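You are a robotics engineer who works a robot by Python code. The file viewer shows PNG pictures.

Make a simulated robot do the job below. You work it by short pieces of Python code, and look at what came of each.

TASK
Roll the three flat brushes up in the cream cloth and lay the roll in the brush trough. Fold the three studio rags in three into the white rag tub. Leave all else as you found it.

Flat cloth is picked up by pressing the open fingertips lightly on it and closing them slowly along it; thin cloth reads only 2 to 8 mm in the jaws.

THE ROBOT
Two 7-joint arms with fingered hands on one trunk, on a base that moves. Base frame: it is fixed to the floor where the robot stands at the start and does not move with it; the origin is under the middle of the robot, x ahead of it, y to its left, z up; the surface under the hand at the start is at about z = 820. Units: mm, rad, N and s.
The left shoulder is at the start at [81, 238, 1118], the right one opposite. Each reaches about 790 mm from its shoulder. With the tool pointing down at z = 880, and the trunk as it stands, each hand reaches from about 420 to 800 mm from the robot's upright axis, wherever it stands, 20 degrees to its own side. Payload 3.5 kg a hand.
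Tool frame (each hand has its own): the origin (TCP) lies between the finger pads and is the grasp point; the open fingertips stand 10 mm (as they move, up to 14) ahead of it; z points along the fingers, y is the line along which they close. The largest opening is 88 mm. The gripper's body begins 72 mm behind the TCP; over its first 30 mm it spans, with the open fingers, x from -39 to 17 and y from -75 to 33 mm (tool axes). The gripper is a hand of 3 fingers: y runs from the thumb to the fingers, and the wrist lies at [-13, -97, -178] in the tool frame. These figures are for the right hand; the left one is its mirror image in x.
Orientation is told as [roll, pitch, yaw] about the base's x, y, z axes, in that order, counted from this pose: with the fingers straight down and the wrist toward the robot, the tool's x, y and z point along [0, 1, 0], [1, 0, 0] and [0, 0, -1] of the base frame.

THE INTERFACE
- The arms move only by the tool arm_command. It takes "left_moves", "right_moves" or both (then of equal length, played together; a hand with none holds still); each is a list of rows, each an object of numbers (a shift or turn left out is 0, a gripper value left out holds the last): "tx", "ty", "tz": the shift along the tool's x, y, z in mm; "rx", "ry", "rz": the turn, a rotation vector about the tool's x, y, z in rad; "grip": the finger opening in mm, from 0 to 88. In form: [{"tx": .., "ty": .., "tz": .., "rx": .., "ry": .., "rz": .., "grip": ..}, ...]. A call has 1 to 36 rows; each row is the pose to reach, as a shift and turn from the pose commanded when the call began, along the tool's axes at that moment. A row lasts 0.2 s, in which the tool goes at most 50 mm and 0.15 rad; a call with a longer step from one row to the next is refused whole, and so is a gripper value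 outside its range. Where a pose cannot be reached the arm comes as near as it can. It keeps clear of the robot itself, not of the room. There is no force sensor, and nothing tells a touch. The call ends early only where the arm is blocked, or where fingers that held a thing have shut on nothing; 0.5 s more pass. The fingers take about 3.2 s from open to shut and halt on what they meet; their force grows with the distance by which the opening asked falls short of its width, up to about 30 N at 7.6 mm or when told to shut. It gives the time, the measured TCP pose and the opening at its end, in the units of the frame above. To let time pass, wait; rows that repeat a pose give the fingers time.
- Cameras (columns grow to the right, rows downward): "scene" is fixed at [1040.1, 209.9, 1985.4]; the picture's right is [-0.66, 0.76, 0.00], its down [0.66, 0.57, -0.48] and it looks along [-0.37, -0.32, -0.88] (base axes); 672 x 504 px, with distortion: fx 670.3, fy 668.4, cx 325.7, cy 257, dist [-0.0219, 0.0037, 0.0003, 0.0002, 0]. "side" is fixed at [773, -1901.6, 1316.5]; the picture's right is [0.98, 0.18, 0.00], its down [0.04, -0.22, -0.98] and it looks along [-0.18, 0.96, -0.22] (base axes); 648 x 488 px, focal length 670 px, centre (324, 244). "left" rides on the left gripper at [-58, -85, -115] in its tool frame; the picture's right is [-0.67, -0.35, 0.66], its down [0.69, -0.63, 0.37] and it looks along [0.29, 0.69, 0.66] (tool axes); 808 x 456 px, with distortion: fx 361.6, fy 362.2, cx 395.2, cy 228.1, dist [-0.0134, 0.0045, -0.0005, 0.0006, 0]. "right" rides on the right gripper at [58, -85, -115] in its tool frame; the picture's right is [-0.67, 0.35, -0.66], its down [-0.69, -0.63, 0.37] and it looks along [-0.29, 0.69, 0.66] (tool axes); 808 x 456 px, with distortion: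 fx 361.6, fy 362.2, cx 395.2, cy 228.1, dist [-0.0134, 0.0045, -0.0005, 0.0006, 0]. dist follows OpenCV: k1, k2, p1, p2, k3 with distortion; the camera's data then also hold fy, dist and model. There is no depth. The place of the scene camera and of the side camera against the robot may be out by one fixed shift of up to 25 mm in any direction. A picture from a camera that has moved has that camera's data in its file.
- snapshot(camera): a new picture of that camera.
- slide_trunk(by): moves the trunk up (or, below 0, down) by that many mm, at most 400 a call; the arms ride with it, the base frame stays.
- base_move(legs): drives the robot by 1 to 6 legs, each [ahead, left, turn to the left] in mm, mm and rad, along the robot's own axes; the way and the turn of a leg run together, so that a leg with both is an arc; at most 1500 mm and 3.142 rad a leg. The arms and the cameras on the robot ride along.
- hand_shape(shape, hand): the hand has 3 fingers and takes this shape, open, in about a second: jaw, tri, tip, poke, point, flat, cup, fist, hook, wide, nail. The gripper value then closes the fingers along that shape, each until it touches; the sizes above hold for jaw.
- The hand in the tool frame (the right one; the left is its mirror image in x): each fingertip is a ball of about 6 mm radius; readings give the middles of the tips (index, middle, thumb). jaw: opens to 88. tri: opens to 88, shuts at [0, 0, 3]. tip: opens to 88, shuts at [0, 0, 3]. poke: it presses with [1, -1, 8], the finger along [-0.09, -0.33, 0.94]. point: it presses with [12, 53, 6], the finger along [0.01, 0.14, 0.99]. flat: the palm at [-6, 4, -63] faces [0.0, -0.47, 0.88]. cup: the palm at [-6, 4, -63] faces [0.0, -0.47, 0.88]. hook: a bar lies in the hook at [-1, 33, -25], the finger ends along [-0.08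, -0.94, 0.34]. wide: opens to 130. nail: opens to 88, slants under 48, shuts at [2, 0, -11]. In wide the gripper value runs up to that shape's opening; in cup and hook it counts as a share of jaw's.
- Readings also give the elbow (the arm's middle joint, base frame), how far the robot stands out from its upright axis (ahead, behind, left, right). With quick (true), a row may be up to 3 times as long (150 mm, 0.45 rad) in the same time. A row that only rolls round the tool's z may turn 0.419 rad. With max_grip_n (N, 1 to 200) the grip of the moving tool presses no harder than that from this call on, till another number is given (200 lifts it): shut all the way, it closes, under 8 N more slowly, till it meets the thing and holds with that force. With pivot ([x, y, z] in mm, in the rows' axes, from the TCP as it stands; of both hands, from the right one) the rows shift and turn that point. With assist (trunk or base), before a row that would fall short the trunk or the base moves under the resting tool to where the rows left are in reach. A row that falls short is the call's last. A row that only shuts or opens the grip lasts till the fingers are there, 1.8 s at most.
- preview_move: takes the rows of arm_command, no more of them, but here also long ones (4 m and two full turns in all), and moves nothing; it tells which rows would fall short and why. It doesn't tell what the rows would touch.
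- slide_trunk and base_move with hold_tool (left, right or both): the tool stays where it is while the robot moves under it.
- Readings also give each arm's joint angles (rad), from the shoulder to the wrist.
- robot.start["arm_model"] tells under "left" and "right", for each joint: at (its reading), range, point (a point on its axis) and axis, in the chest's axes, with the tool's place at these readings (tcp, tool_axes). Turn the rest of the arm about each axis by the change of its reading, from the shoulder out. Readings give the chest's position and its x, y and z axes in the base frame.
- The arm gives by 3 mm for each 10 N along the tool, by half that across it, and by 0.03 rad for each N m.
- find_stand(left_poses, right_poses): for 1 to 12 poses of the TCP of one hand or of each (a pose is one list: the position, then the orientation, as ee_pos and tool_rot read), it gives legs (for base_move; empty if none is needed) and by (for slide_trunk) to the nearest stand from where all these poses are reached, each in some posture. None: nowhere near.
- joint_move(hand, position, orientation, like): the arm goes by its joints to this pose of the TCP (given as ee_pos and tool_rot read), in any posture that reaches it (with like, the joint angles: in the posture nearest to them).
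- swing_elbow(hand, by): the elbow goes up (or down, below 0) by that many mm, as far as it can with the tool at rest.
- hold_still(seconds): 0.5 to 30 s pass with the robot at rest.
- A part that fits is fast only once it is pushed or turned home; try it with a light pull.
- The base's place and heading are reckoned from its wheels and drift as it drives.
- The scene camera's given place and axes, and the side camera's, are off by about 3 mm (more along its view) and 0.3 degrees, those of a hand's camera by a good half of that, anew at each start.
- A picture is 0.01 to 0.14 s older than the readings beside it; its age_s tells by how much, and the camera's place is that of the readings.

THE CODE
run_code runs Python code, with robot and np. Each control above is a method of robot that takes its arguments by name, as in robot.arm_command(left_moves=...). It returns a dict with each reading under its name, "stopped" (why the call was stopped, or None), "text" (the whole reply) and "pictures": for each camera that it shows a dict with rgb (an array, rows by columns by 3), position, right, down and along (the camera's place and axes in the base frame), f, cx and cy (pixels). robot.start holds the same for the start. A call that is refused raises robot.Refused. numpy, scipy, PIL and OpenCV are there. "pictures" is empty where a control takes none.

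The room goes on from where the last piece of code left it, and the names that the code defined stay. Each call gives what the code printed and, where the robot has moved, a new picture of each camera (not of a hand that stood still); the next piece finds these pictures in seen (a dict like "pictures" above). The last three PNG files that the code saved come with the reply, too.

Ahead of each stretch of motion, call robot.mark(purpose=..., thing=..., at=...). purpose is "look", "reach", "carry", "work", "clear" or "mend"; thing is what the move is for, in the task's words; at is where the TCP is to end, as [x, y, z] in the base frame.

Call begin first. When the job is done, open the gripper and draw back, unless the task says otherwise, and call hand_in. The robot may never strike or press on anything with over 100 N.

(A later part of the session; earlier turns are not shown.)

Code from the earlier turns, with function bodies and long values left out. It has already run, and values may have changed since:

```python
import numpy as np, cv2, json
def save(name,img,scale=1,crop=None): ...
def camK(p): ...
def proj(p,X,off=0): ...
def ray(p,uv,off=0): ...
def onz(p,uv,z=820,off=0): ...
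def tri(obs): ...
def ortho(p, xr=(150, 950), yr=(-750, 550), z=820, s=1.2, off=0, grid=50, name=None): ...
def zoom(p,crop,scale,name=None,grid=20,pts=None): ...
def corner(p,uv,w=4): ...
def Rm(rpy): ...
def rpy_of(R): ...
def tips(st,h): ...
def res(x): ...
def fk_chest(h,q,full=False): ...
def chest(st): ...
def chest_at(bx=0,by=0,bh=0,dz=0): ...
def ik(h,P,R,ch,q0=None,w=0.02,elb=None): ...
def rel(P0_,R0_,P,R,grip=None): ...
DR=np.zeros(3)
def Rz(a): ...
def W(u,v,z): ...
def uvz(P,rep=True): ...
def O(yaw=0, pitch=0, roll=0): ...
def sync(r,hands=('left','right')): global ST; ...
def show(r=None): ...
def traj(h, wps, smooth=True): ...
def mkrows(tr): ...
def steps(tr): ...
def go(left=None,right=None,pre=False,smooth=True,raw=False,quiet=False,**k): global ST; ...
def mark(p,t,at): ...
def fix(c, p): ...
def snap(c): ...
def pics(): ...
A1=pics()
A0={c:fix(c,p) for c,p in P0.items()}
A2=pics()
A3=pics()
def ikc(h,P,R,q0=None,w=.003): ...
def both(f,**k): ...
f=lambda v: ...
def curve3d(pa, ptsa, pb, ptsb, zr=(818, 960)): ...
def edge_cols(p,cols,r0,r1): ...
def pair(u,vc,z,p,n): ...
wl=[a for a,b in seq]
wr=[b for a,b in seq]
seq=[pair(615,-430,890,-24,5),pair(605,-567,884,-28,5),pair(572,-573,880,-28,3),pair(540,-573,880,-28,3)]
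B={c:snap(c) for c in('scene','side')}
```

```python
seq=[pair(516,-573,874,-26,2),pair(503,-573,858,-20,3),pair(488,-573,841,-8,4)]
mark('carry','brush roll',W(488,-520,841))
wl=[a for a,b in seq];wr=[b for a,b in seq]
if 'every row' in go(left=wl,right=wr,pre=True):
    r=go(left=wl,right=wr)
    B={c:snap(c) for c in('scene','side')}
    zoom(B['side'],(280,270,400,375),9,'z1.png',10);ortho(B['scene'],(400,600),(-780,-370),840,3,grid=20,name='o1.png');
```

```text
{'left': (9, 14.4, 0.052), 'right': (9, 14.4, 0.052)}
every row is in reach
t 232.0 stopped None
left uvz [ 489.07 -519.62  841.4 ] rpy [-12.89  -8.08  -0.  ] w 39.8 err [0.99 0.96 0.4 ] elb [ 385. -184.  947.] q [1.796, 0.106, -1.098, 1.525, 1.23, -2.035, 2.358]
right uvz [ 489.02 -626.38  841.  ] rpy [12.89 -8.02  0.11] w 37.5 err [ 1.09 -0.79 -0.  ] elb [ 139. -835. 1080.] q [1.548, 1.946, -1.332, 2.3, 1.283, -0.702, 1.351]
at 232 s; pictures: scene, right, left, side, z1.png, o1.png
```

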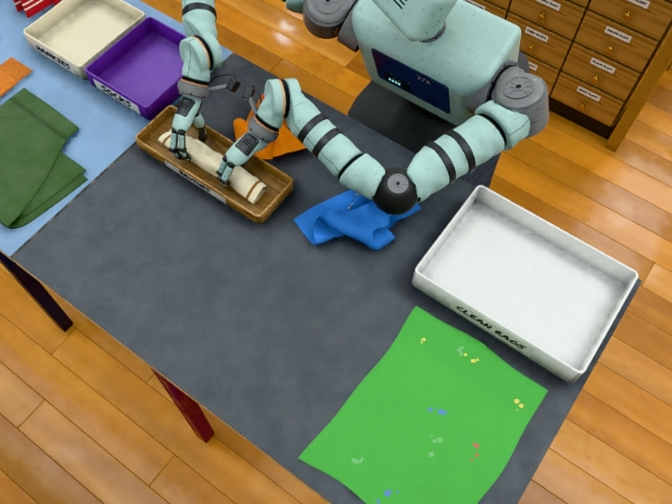

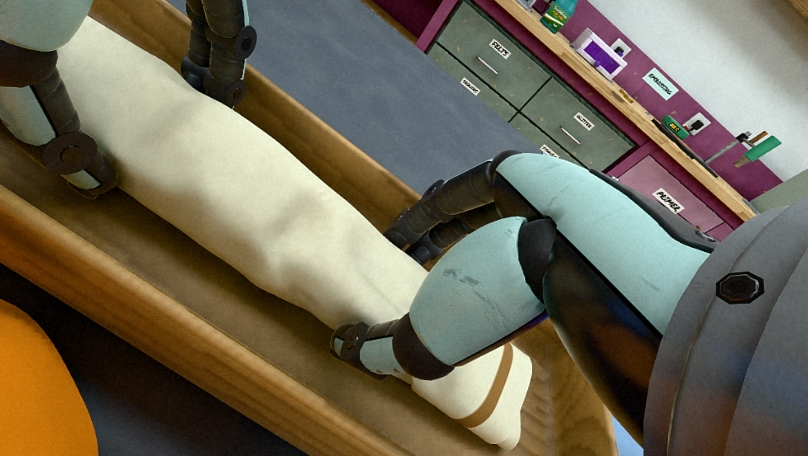

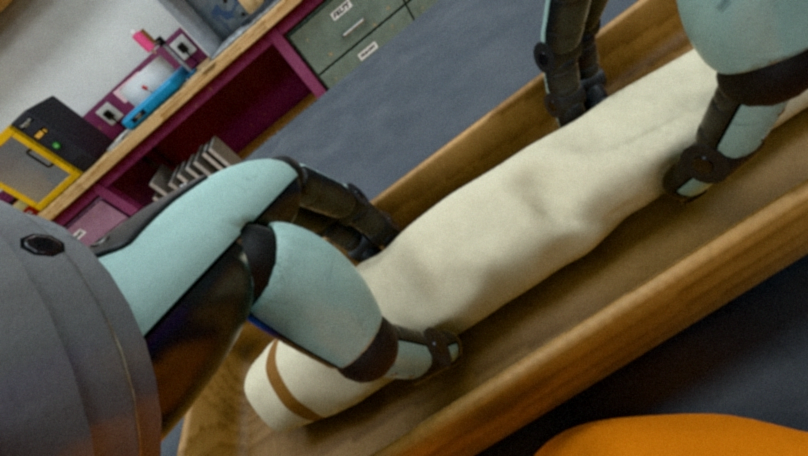

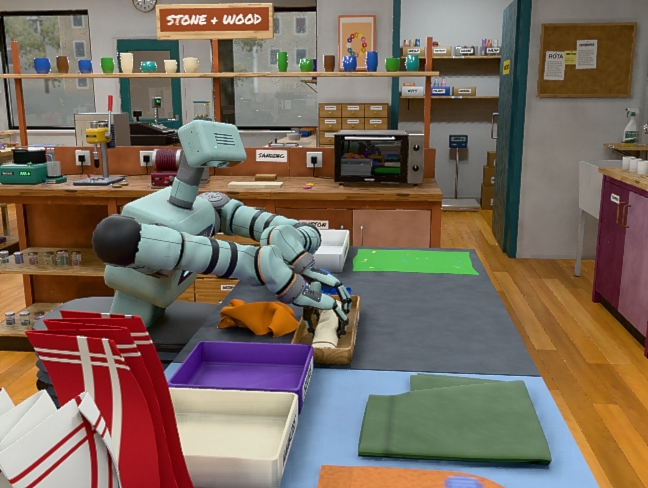

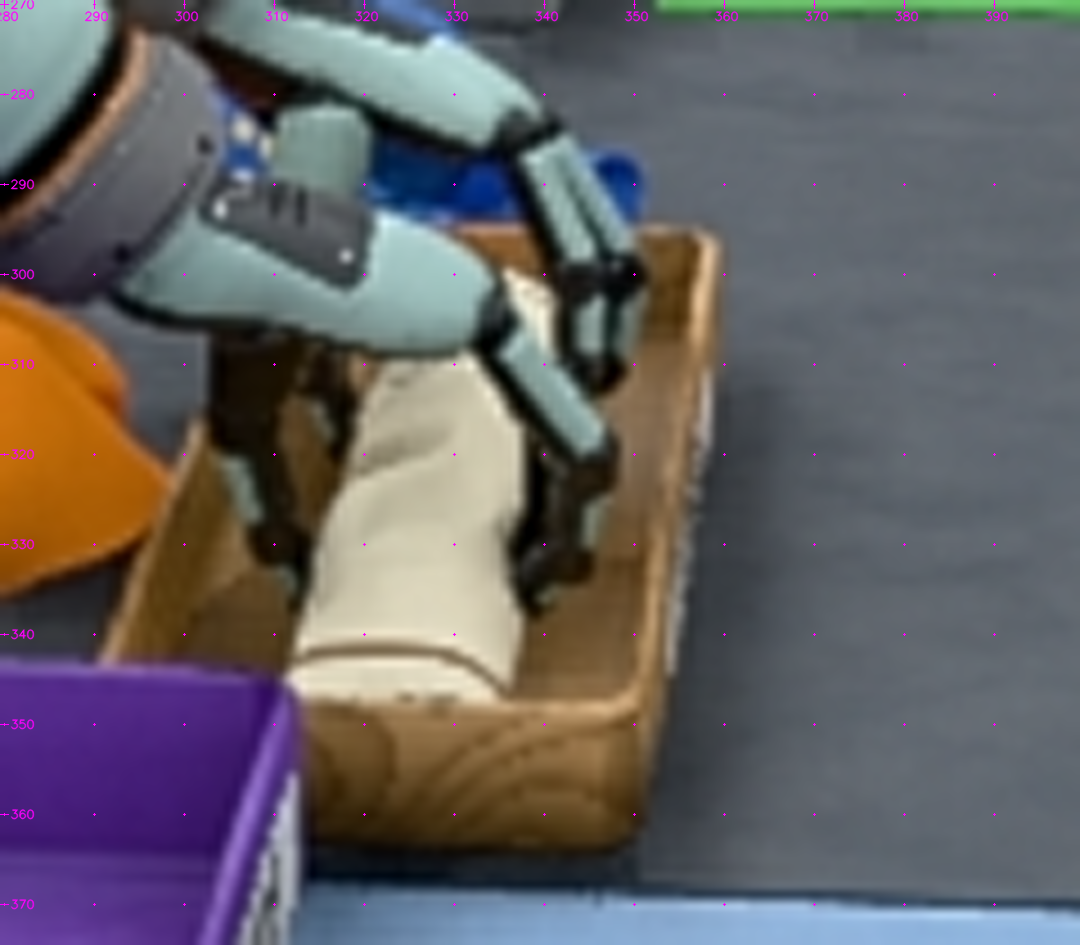

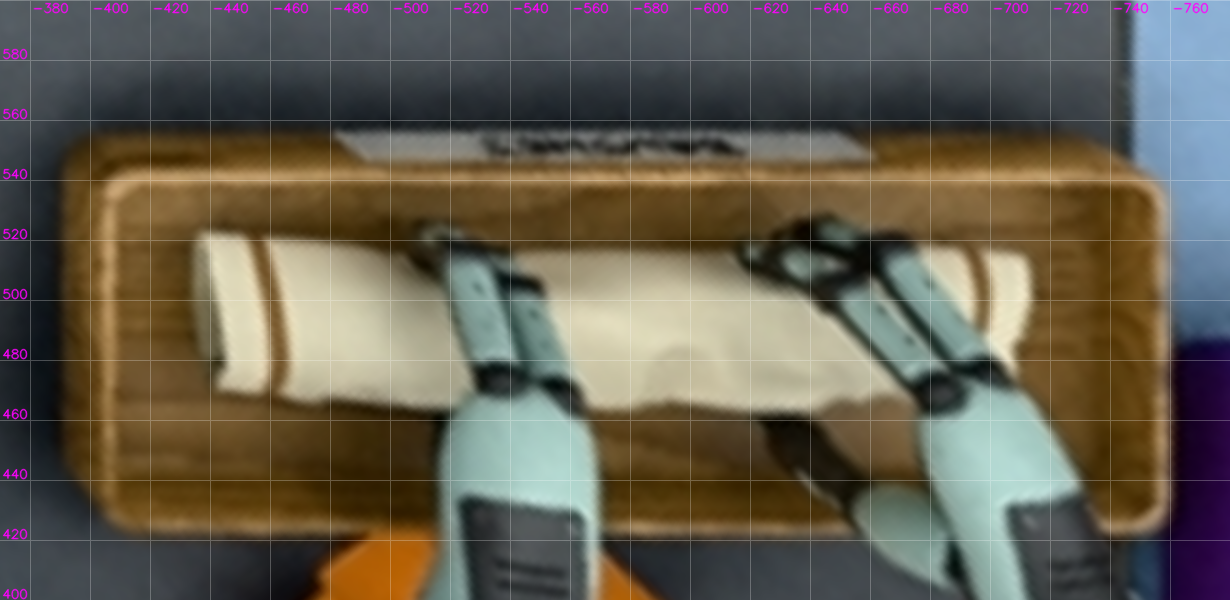

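```python
mark('clear','brush roll',W(520,-300,950))
wl=[(W(488,-520.5,839),O(0,-3,-13),None,2),(None,None,58,4),(W(490,-518,895),None,60,4),(W(540,-330,950),O(0,0,0),50,7),(W(560,-150,960),None,44,5)]
wr=[(W(488,-625.5,839),O(0,-3,13),None,2),(None,None,58,4),(W(490,-627,895),None,60,4),(W(520,-560,950),O(0,0,0),50,7),(W(540,-480,960),None,44,5)]
if 'every row' in go(left=wl,right=wr,pre=True):
    r=go(left=wl,right=wr)
```

```text
{'left': (22, 39.3, 0.044), 'right': (22, 18.7, 0.044)}
every row is in reach
t 238.0 stopped None
left uvz [ 561.54 -148.21  959.5 ] rpy [ 0.    0.17 -0.12] w 44.2 err [ 1.39  1.91 -0.5 ] elb [358.  88. 992.] q [1.607, 1.016, -0.592, 1.901, 1.916, -2.3, 1.845]
right uvz [ 540.25 -479.28  959.4 ] rpy [0.   0.11 0.28] w 44.4 err [ 0.19  0.74 -0.6 ] elb [ 308. -746. 1099.] q [2.068, 1.3, -1.25, 1.998, 1.887, -1.719, 1.721]
at 238 s; pictures: scene, right, left, side
```

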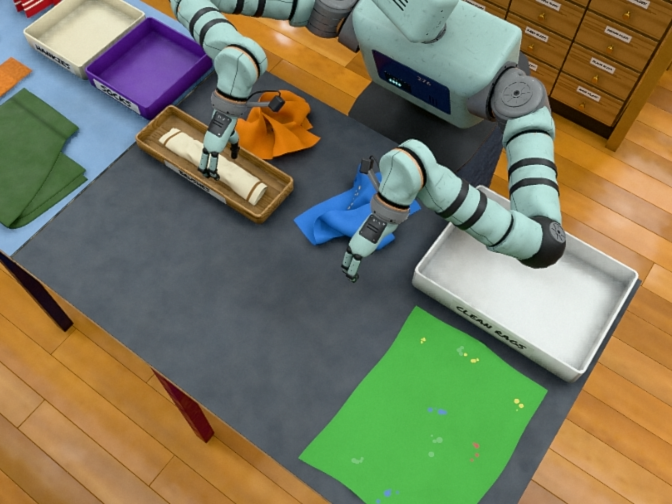

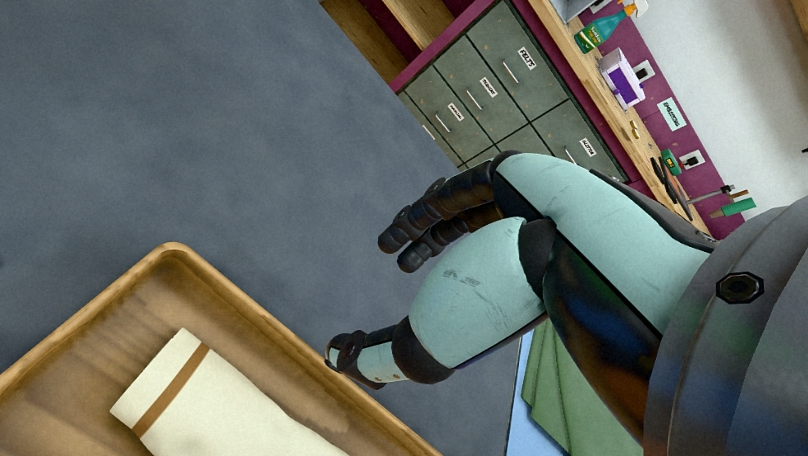

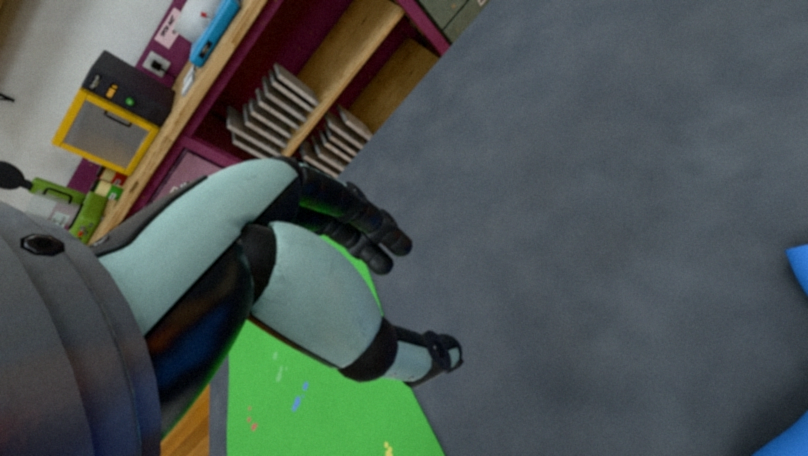

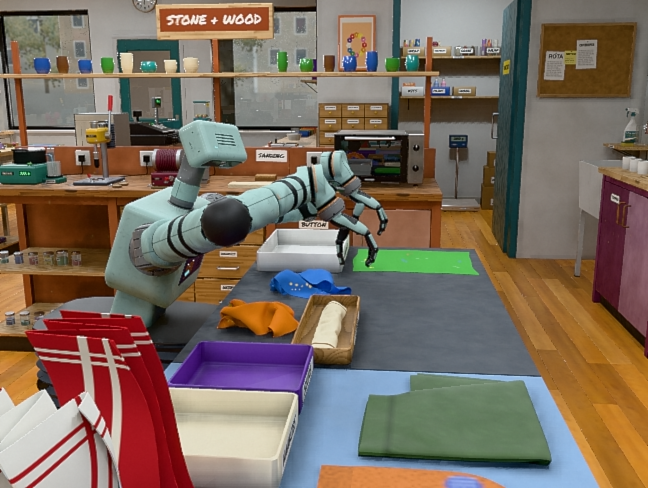

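```python
def enh(im,g=1.0):
    x=im.astype(np.float32);l=x.mean(2,keepdims=True);b=cv2.GaussianBlur(l,(0,0),8)[...,None]
    return np.clip(x+2.0*(l-b),0,255).astype(np.uint8)
zoom(enh(A3['left']['rgb']),(405,60,720,305),5,'z1.png')
zoom(enh(A2['right']['rgb']),(230,50,510,310),5,'z2.png')
zoom(enh(A3['right']['rgb']),(0,60,380,456),3,'z3.png');
```

```text
at 238 s; pictures: z1.png, z2.png, z3.png
```

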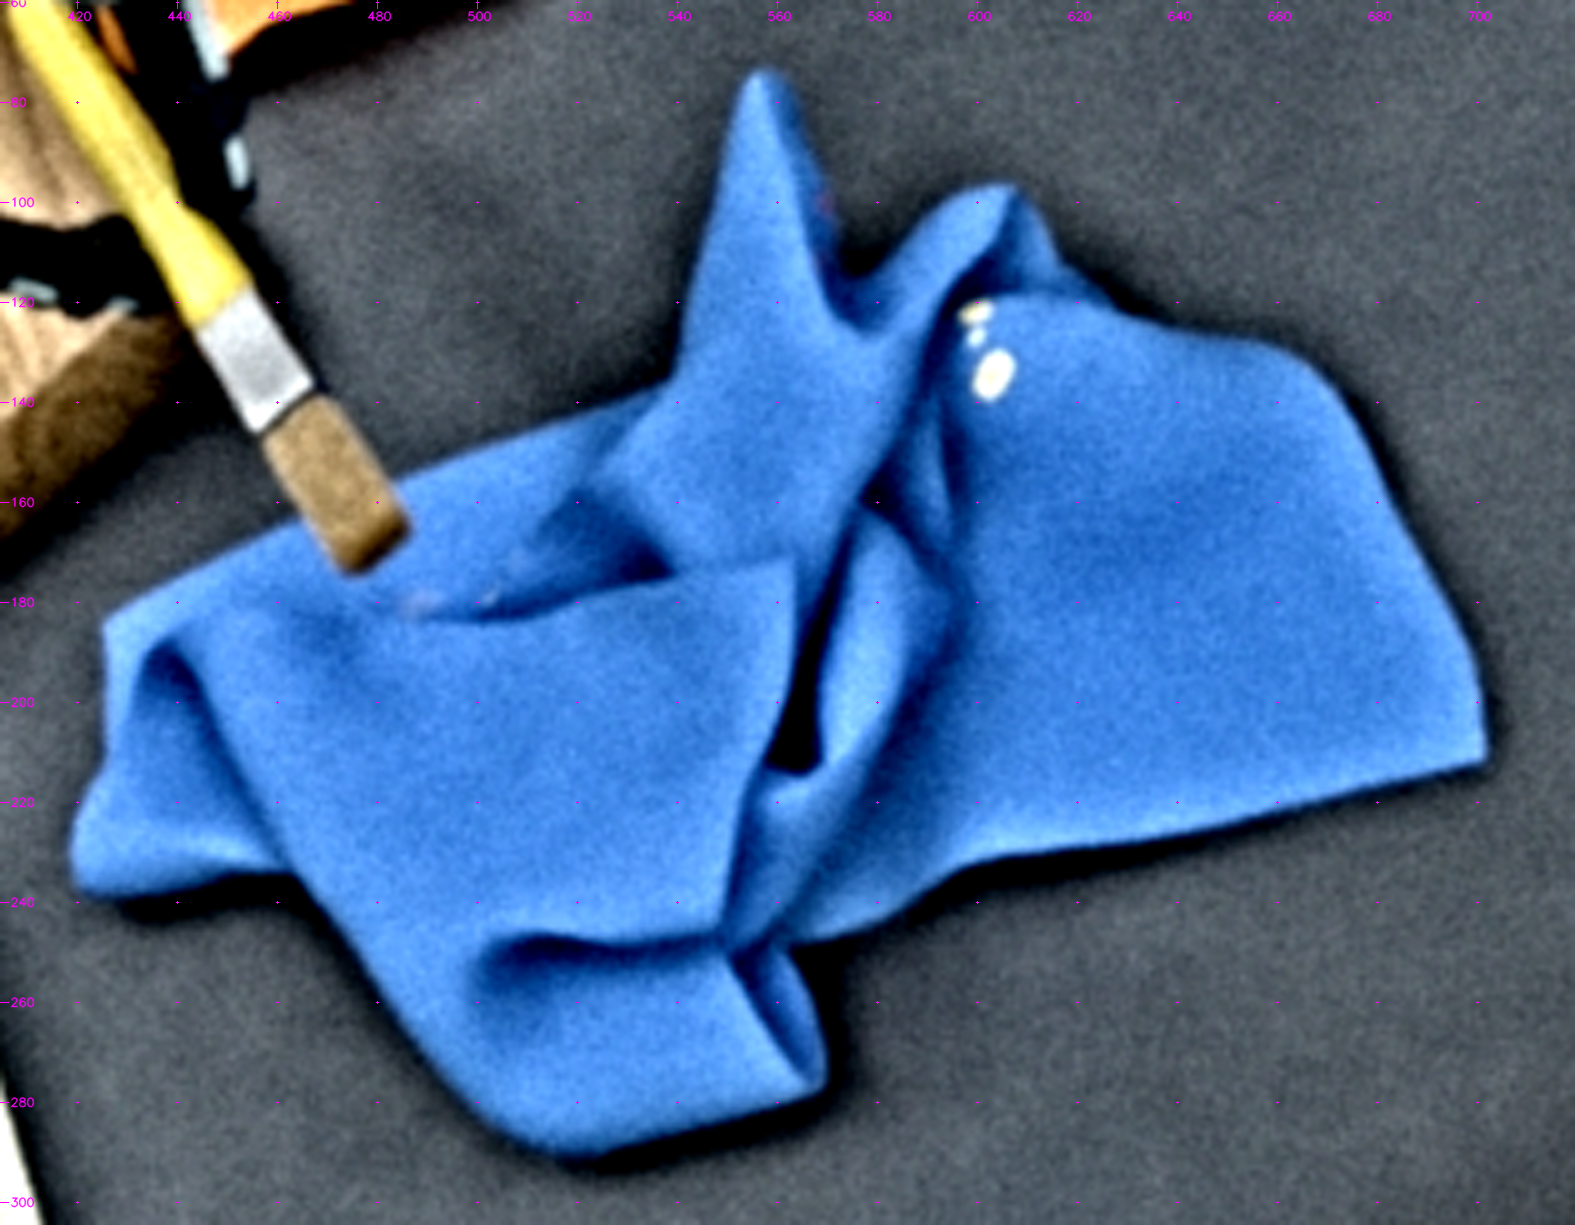

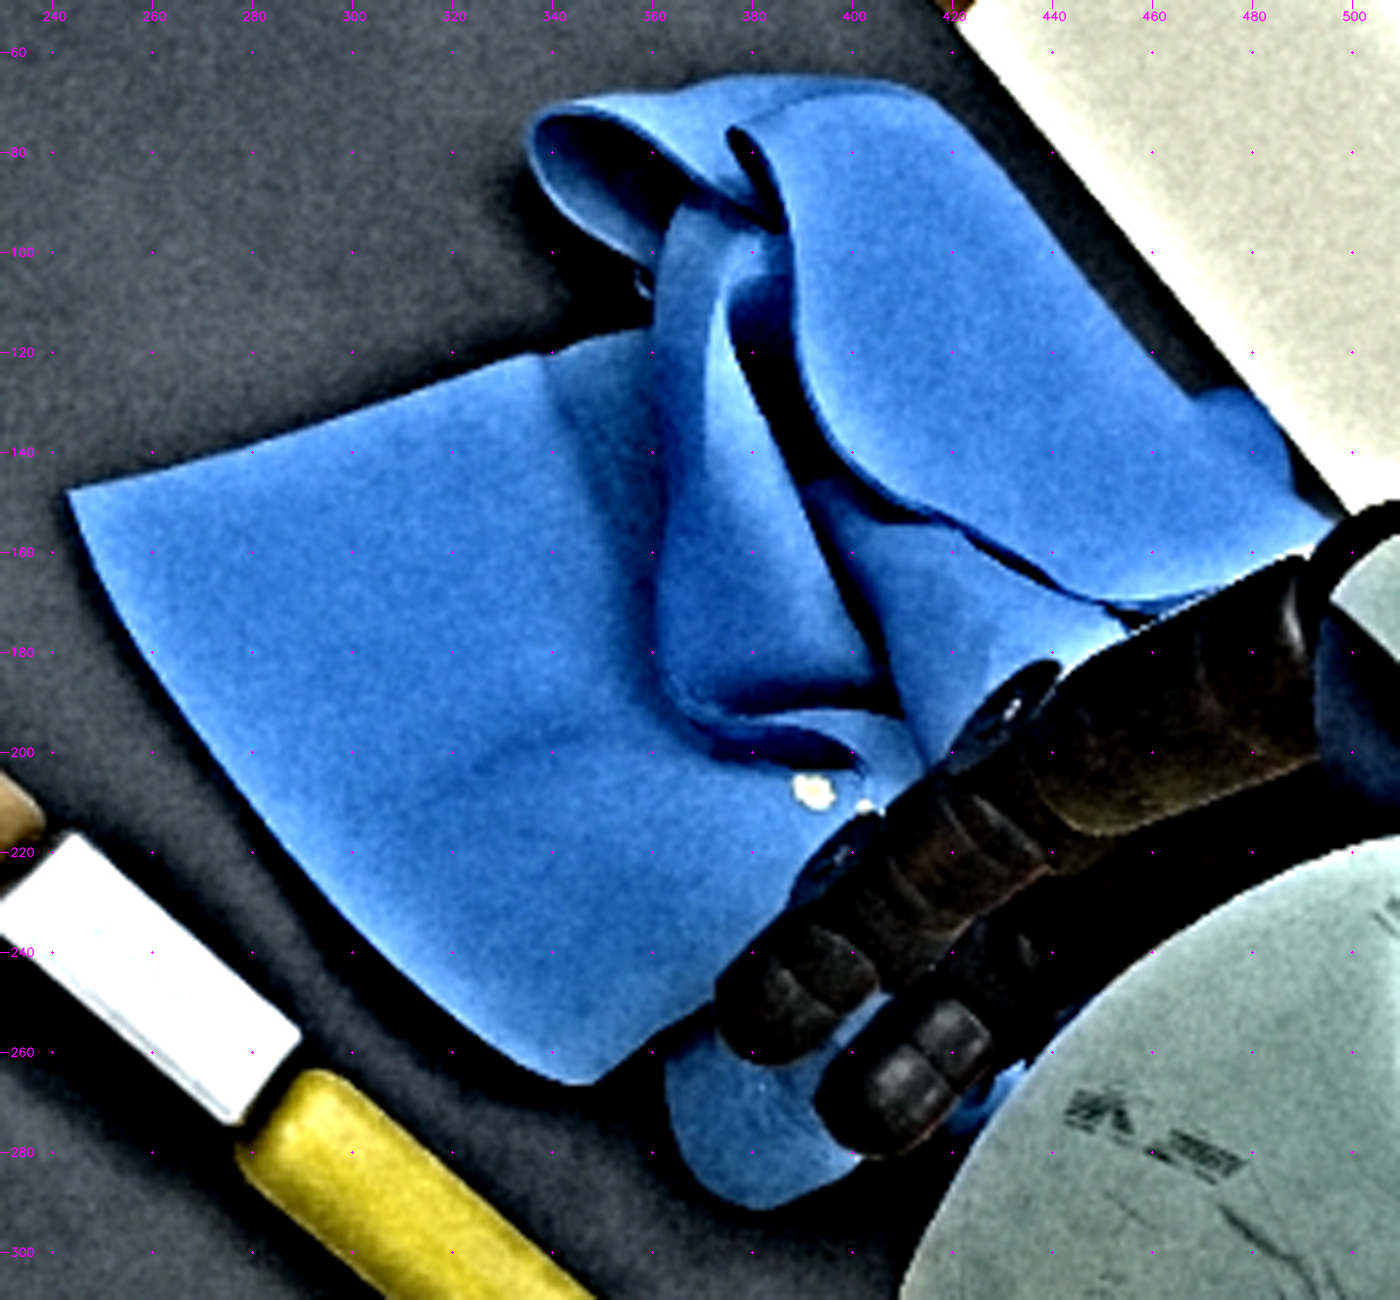

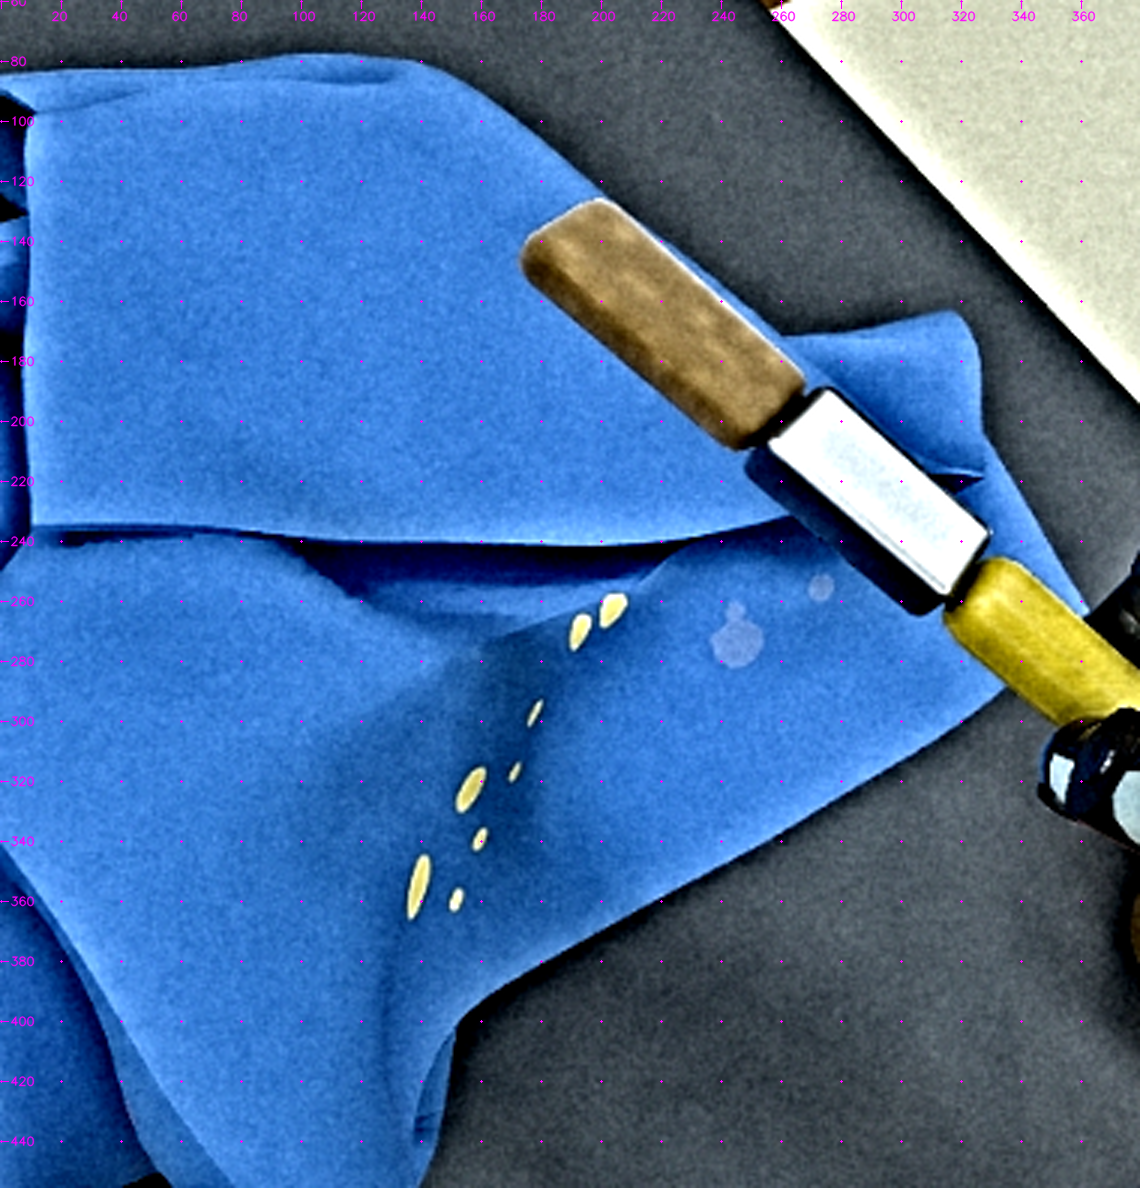

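```python
A1={c:p for c,p in A1.items()}
C4=tri([(A3['left'],(563,172)),(A3['right'],(11,235))]);print('C4',C4, proj(A2['right'],C4[0]),proj(A0['scene'],C4[0]))
# edge C4->C1 and edge C4->left loop
e1=curve3d(A3['right'],[(40,235),(80,237),(120,240),(160,241),(200,241),(240,237)],A3['left'],[(563,172),(540,176),(520,180),(500,184),(480,183),(460,181),(440,184)],(820,900));print(e1)
e2=curve3d(A3['left'],[(563,185),(561,200),(555,213),(551,228),(548,243)],A2['right'],[(412,153),(402,145),(393,133),(389,118),(388,100),(384,86),(376,75)],(820,900));print(e2)
print('inner fold',tri([(A3['left'],(580,163)),(A2['right'],(400,197))]),tri([(A3['left'],(563,215)),(A2['right'],(376,108))]))
print('spike',tri([(A3['left'],(557,74)),(A0['scene'],(359.5,162))]))
print('loop',tri([(A3['left'],(568,276)),(A2['right'],(335,78))]))
print('far fold',tri([(A3['left'],(420,237)),(A3['right'],(320,164))]))
ortho(A3['right'],(320,480),(-330,-150),862,5,grid=20,name='o1.png');ortho(A3['left'],(300,480),(-330,-150),862,5,grid=20,name='o2.png');
```

```text
C4 (array([ 370.08, -220.14,  860.69]), [0.489111085571106, 0.48911108557113625]) [[406.41 152.72]] [[381.81 199.58]]
[[ 375.21 -224.49  859.      0.12]
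 [ 383.51 -231.95  856.      0.24]
 [ 393.04 -240.87  852.      0.18]
 [ 404.53 -250.88  848.5     0.18]
 [ 418.49 -262.43  844.5     0.07]
 [ 432.55 -274.66  848.      0.11]]
[[ 376.35 -211.84  858.5     0.14]
 [ 384.07 -202.25  857.5     0.16]
 [ 393.01 -195.01  858.5     0.01]
 [ 401.33 -184.63  861.      0.11]
 [ 409.48 -177.35  857.5     0.16]]
inner fold (array([ 356.34, -234.87,  841.86]), [3.0214313070782324, 3.0214313070783194]) (array([ 389.12, -190.86,  854.5 ]), [1.1215036881317422, 1.121503688131667])
spike (array([ 323.06, -308.15,  864.53]), [1.565990196924238, 1.5659901969242878])
loop (array([ 413.64, -158.51,  829.96]), [0.6082173544938831, 0.608217354493993])
far fold (array([ 521.97, -277.88,  836.57]), [2.193970587259406, 2.19397058725937])
at 238 s; pictures: o1.png, o2.png
```

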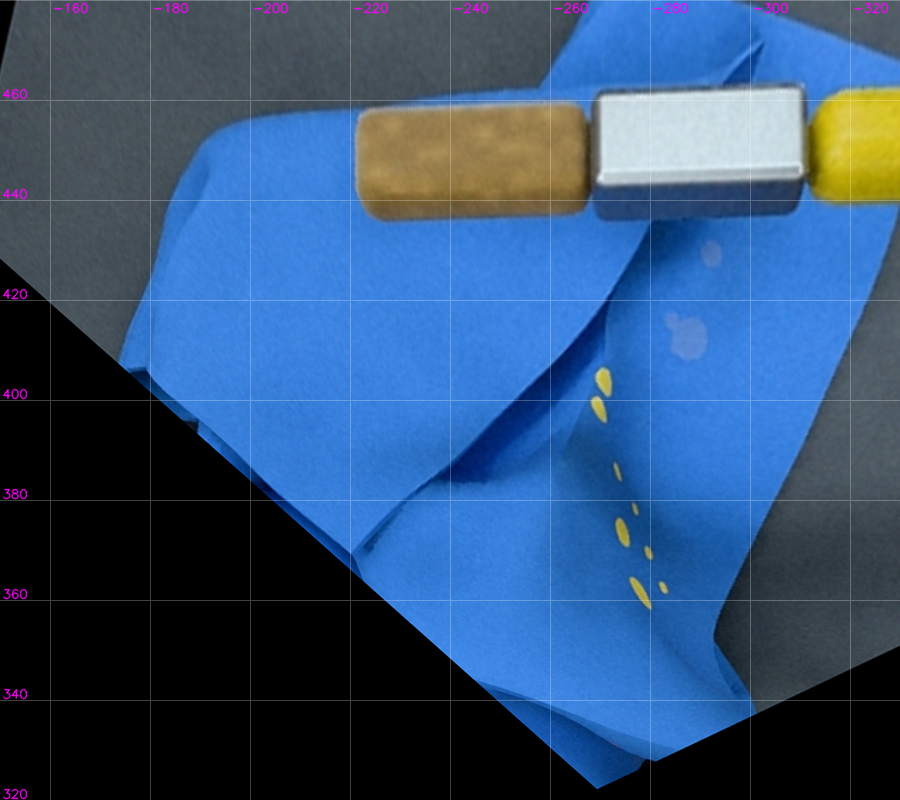

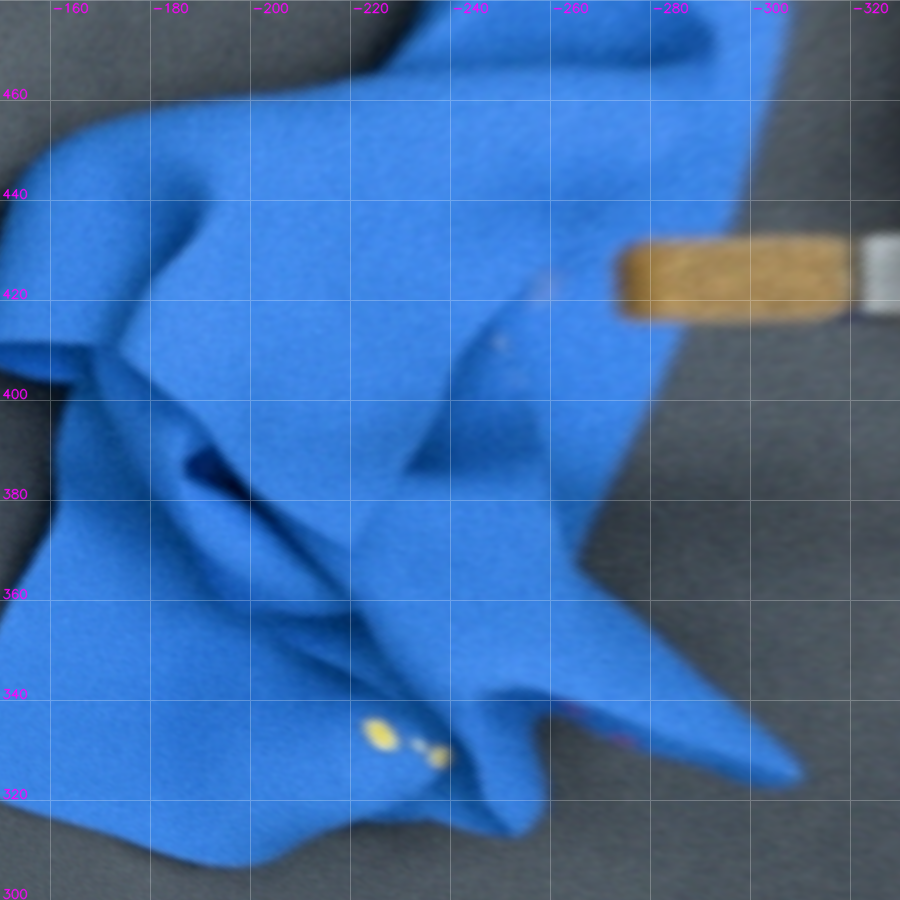

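```python
mark('reach','blue studio rag',W(475,-150,1080))
r=robot.slide_trunk(by=120);sync(r)
r=robot.base_move(legs=[[-85,0,0]]);sync(r);show();print(r['robot x, y, heading'],r['chest position'],uvz(r['chest position']))
```

```text
t 241.8 stopped None
left uvz [ 476.32 -148.73 1079.5 ] rpy [ 0.   -0.11 -0.12] w 44.2 err [0. 0. 0.] elb [ 213.   88. 1184.] q [1.618, 1.035, -1.002, 1.691, 1.717, -1.778, 1.55]
right uvz [ 455.41 -479.93 1079.6 ] rpy [-0.11 -0.11  0.28] w 44.4 err [0. 0. 0.] elb [ 192. -726. 1222.] q [1.772, 1.129, -1.227, 1.784, 1.756, -1.621, 1.569]
[-90.6, -327.3, 0.075] [-71.1, -323.3, 1131.6] [ -97.32 -312.38 1131.6 ]
at 242 s; pictures: scene, right, left, side
```

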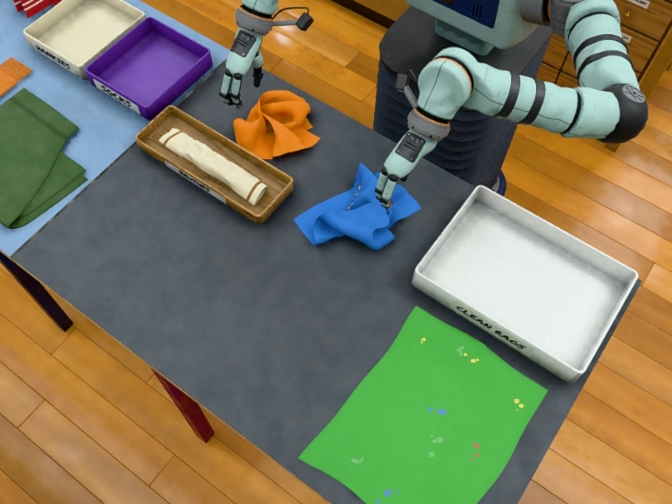

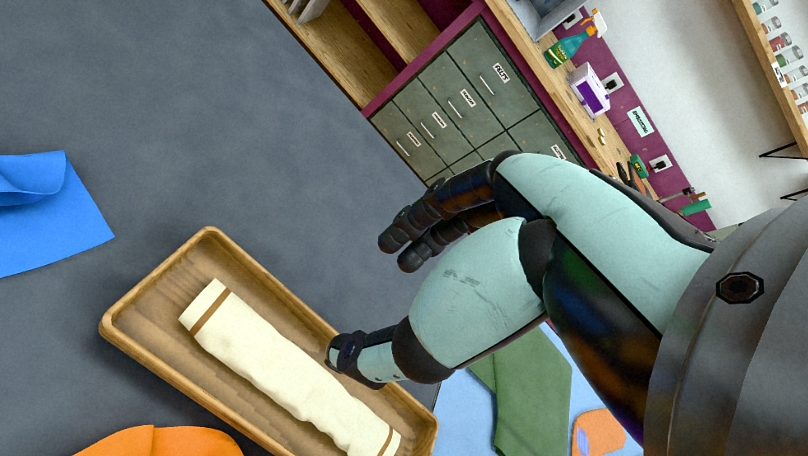

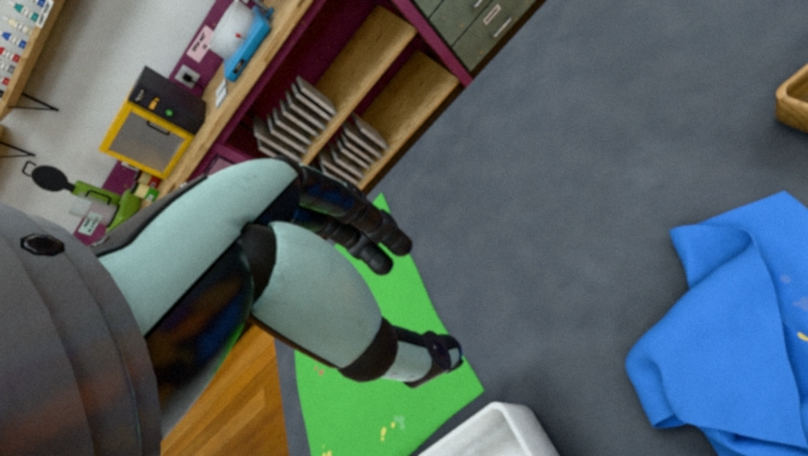

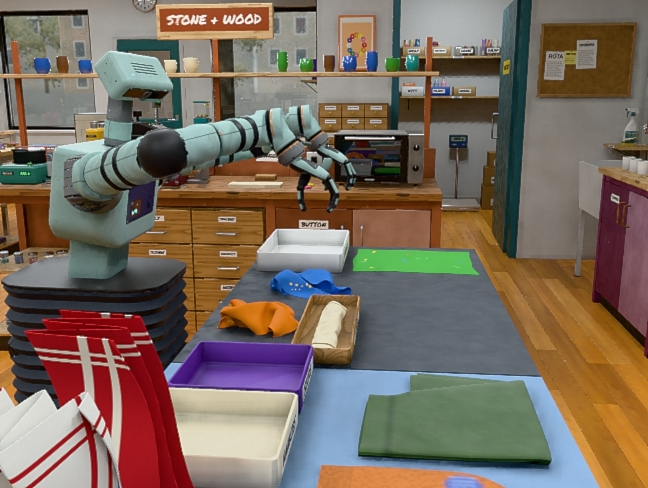

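```python
B=pics()
c=corner(B['right'],(115,238),3);print('C1',onz(B['right'],[c],822.5),onz(A3['left'],[(425,183)],822.5),onz(B['scene'],[(293.4,219.3)],822.5))
c=corner(B['left'],(484,390),3);print('green NR',onz(B['left'],[c],822.5),onz(B['scene'],[(416,305.2)],822.5))
for yaw,p in[(45,-25),(35,-25),(25,-20)]:
    print(yaw,p,ikc('left',W(404,-240,853),O(yaw,p,0)))
    go(left=[(W(420,-220,930),O(yaw,p,0),36,8),(W(404,-240,853),None,36,4)],pre=True)
```

```text
C1 [[ 496.95 -353.29  822.5 ]] [[ 495.26 -351.48  822.5 ]] [[ 495.43 -352.12  822.5 ]]
green NR [[515.55 -45.14 822.5 ]] [[511.23 -42.87 822.5 ]]
45 -25 (array([ 0.84,  0.09, -0.81,  1.59,  0.61, -2.77,  2.62]), 0.0, array([ 150., -100.,  900.]))
{'left': (12, 23.2, 0.112)}
left hand would fall short: row 8, 9, 10, 11, 12 (row 8: the arm would meet the robot's body; short by 13.0 mm and 0.07 rad; another posture of the arm reaches the last pose; with assist the robot looks for a place from which the rows are in reach)
35 -25 (array([ 0.94,  0.29, -1.  ,  1.73,  0.84, -2.7 ,  2.69]), 0.0, array([179., -52., 927.]))
{'left': (12, 23.2, 0.093)}
left hand would fall short: row 8, 9, 10, 11, 12 (row 8: joint 7 at its end (1 is at the shoulder); short by 18.0 mm and 0.087 rad; another posture of the arm reaches the last pose; with assist the robot looks for a place from which the rows are in reach)
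25 -20 (array([ 1.17,  0.52, -1.26,  1.85,  1.08, -2.43,  2.73]), 0.0, array([ 222.,   -8., 1000.]))
{'left': (12, 23.2, 0.07)}
every row is in reach
at 242 s; pictures: scene, side
```

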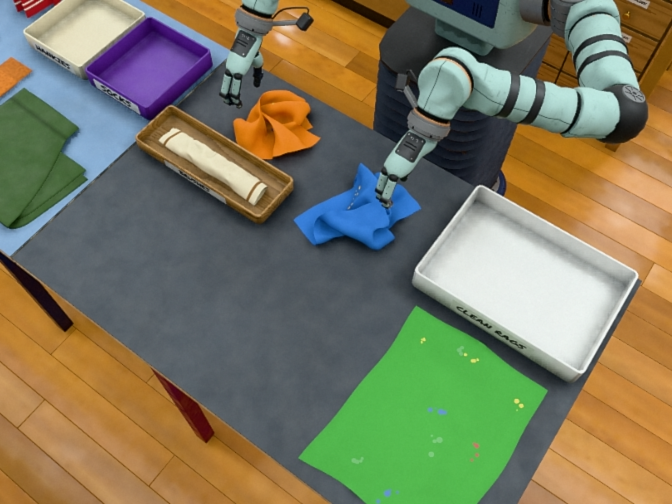

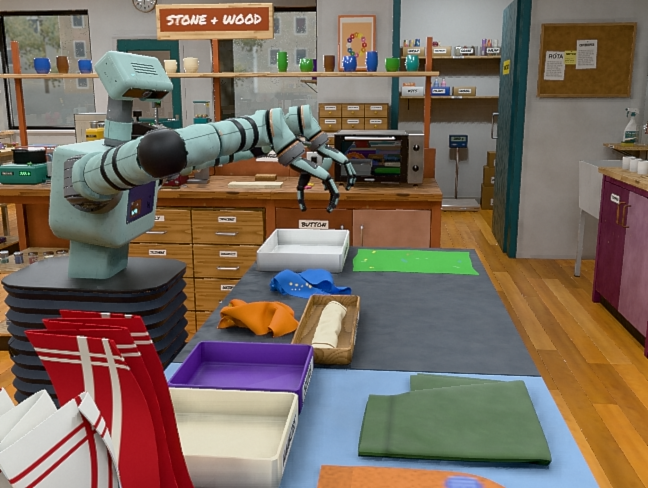

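```python
DR[:2]+=[2.1,-1.3]
wl=[(W(425,-225,945),O(22,-18,0),36,6),(W(409,-243,888),O(27,-20,0),36,4)]
wr=[(W(500,-460,960),O(0,0,0),40,8)]
if 'every row' in go(left=wl+[(W(409,-243,852),None,36,3)],right=wr,pre=True):
    mark('reach','blue studio rag corner',W(409,-243,852))
    r=go(left=wl,right=wr)
    B={c:snap(c) for c in('left','right')}
    zoom(enh(B['left']['rgb']),(300,130,700,456),3,'z1.png',pts=proj(B['left'],[[370,-220,860.7],[400,-247,850],[388.5,-253.5,842],[431,-232,857]]))
```

```text
{'left': (13, 33.4, 0.083), 'right': (13, 16.2, 0.001)}
every row is in reach
t 244.3 stopped None
left uvz [ 410.01 -243.72  887.6 ] rpy [ -0.11 -19.82  27.1 ] w 35.4 err [ 1.06 -0.63 -0.4 ] elb [ 255.  -22. 1094.] q [1.511, 0.574, -1.501, 1.869, 1.405, -2.386, 2.976]
right uvz [ 500.81 -460.99  959.5 ] rpy [-0.11 -0.11  0.28] w 40.7 err [ 0.89 -0.92 -0.5 ] elb [ 220. -697. 1153.] q [1.562, 0.946, -1.278, 1.621, 1.436, -1.412, 1.524]
at 244 s; pictures: scene, right, left, side, z1.png
```

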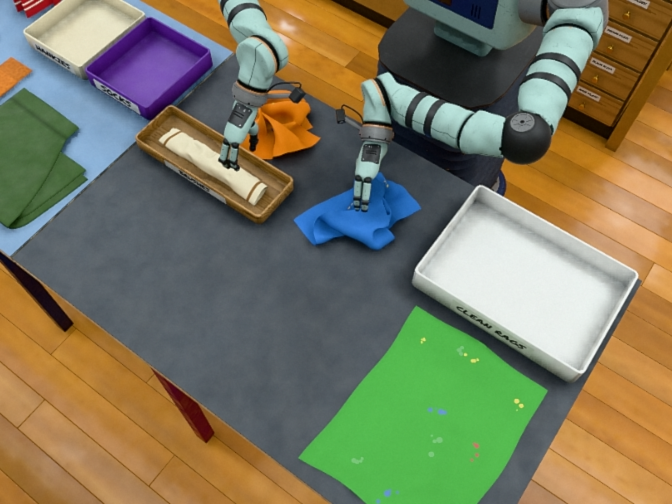

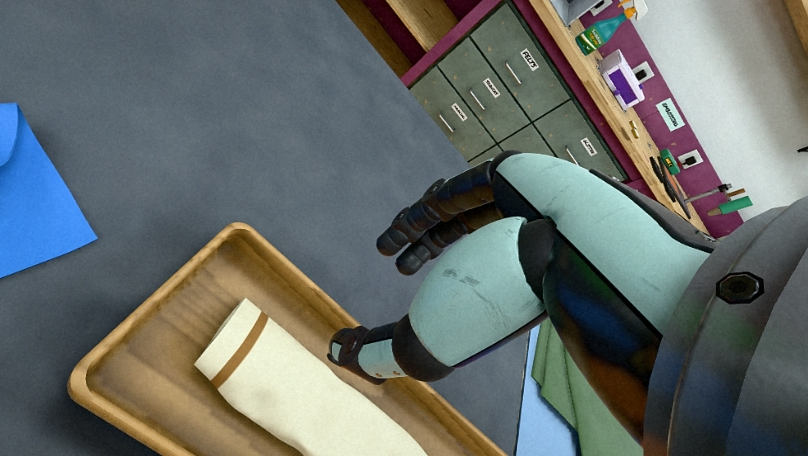

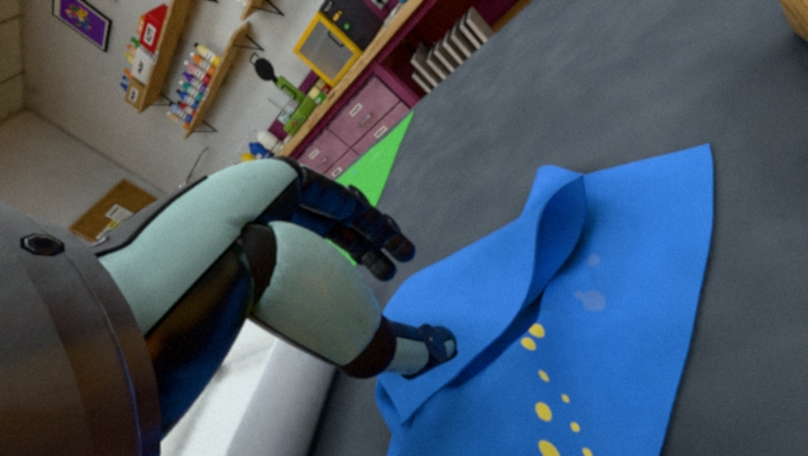

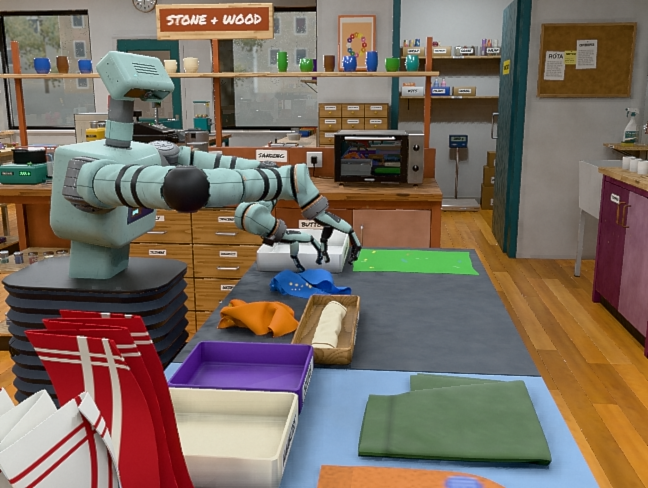

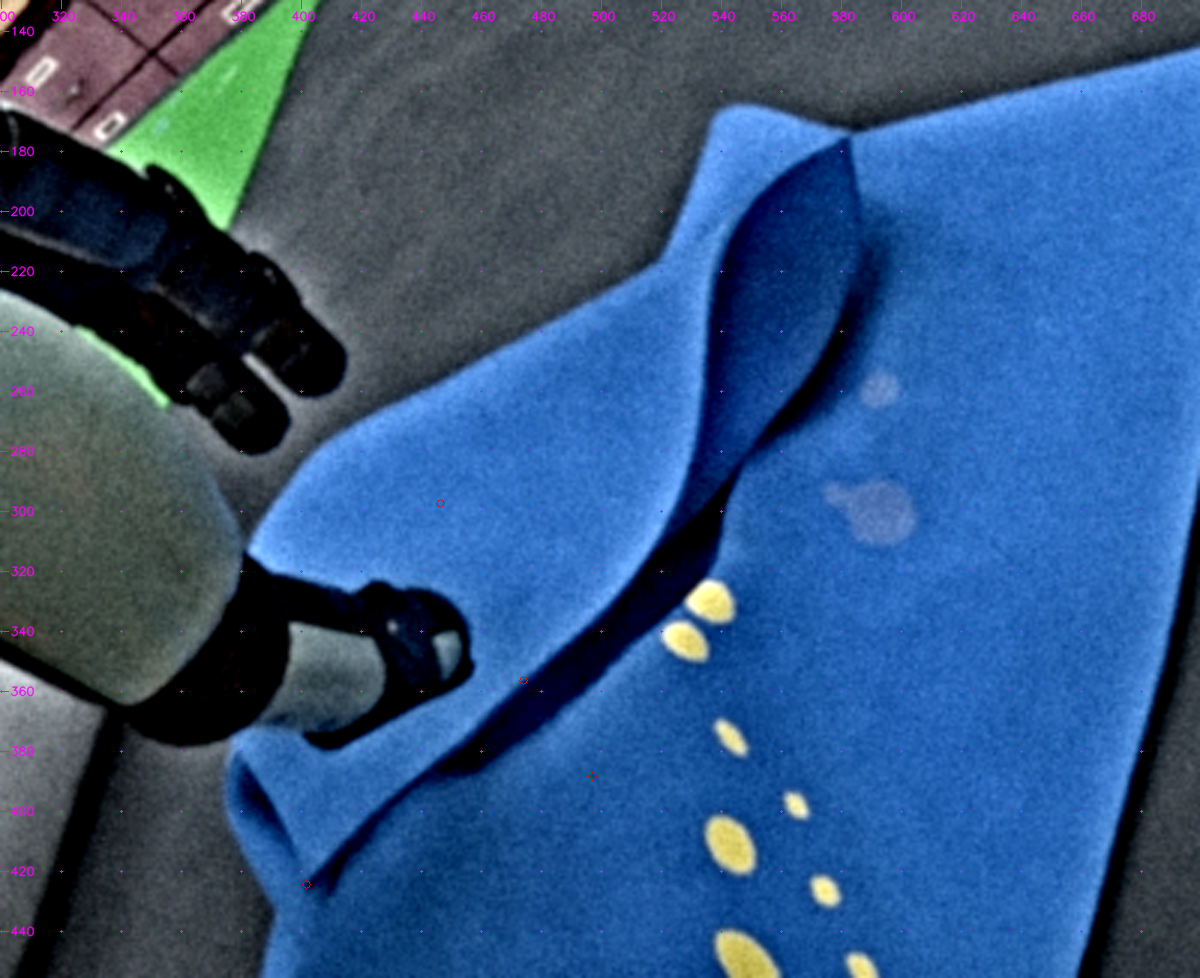

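```python
import inspect
B0=pics()
from PIL import Image
Image.fromarray(B0['left']['rgb']).save('l.png')
Image.fromarray(B0['scene']['rgb']).resize((1344,1008)).save('s.png')
Image.fromarray(B0['right']['rgb']).save('r.png')
show()
```

```text
t 244.3 stopped None
left uvz [ 410.01 -243.72  887.6 ] rpy [ -0.11 -19.82  27.1 ] w 35.4 err [ 1.06 -0.63 -0.4 ] elb [ 255.  -22. 1094.] q [1.511, 0.574, -1.501, 1.869, 1.405, -2.386, 2.976]
right uvz [ 500.81 -460.99  959.5 ] rpy [-0.11 -0.11  0.28] w 40.7 err [ 0.89 -0.92 -0.5 ] elb [ 220. -697. 1153.] q [1.562, 0.946, -1.278, 1.621, 1.436, -1.412, 1.524]
at 244 s; pictures: l.png, s.png, r.png
```

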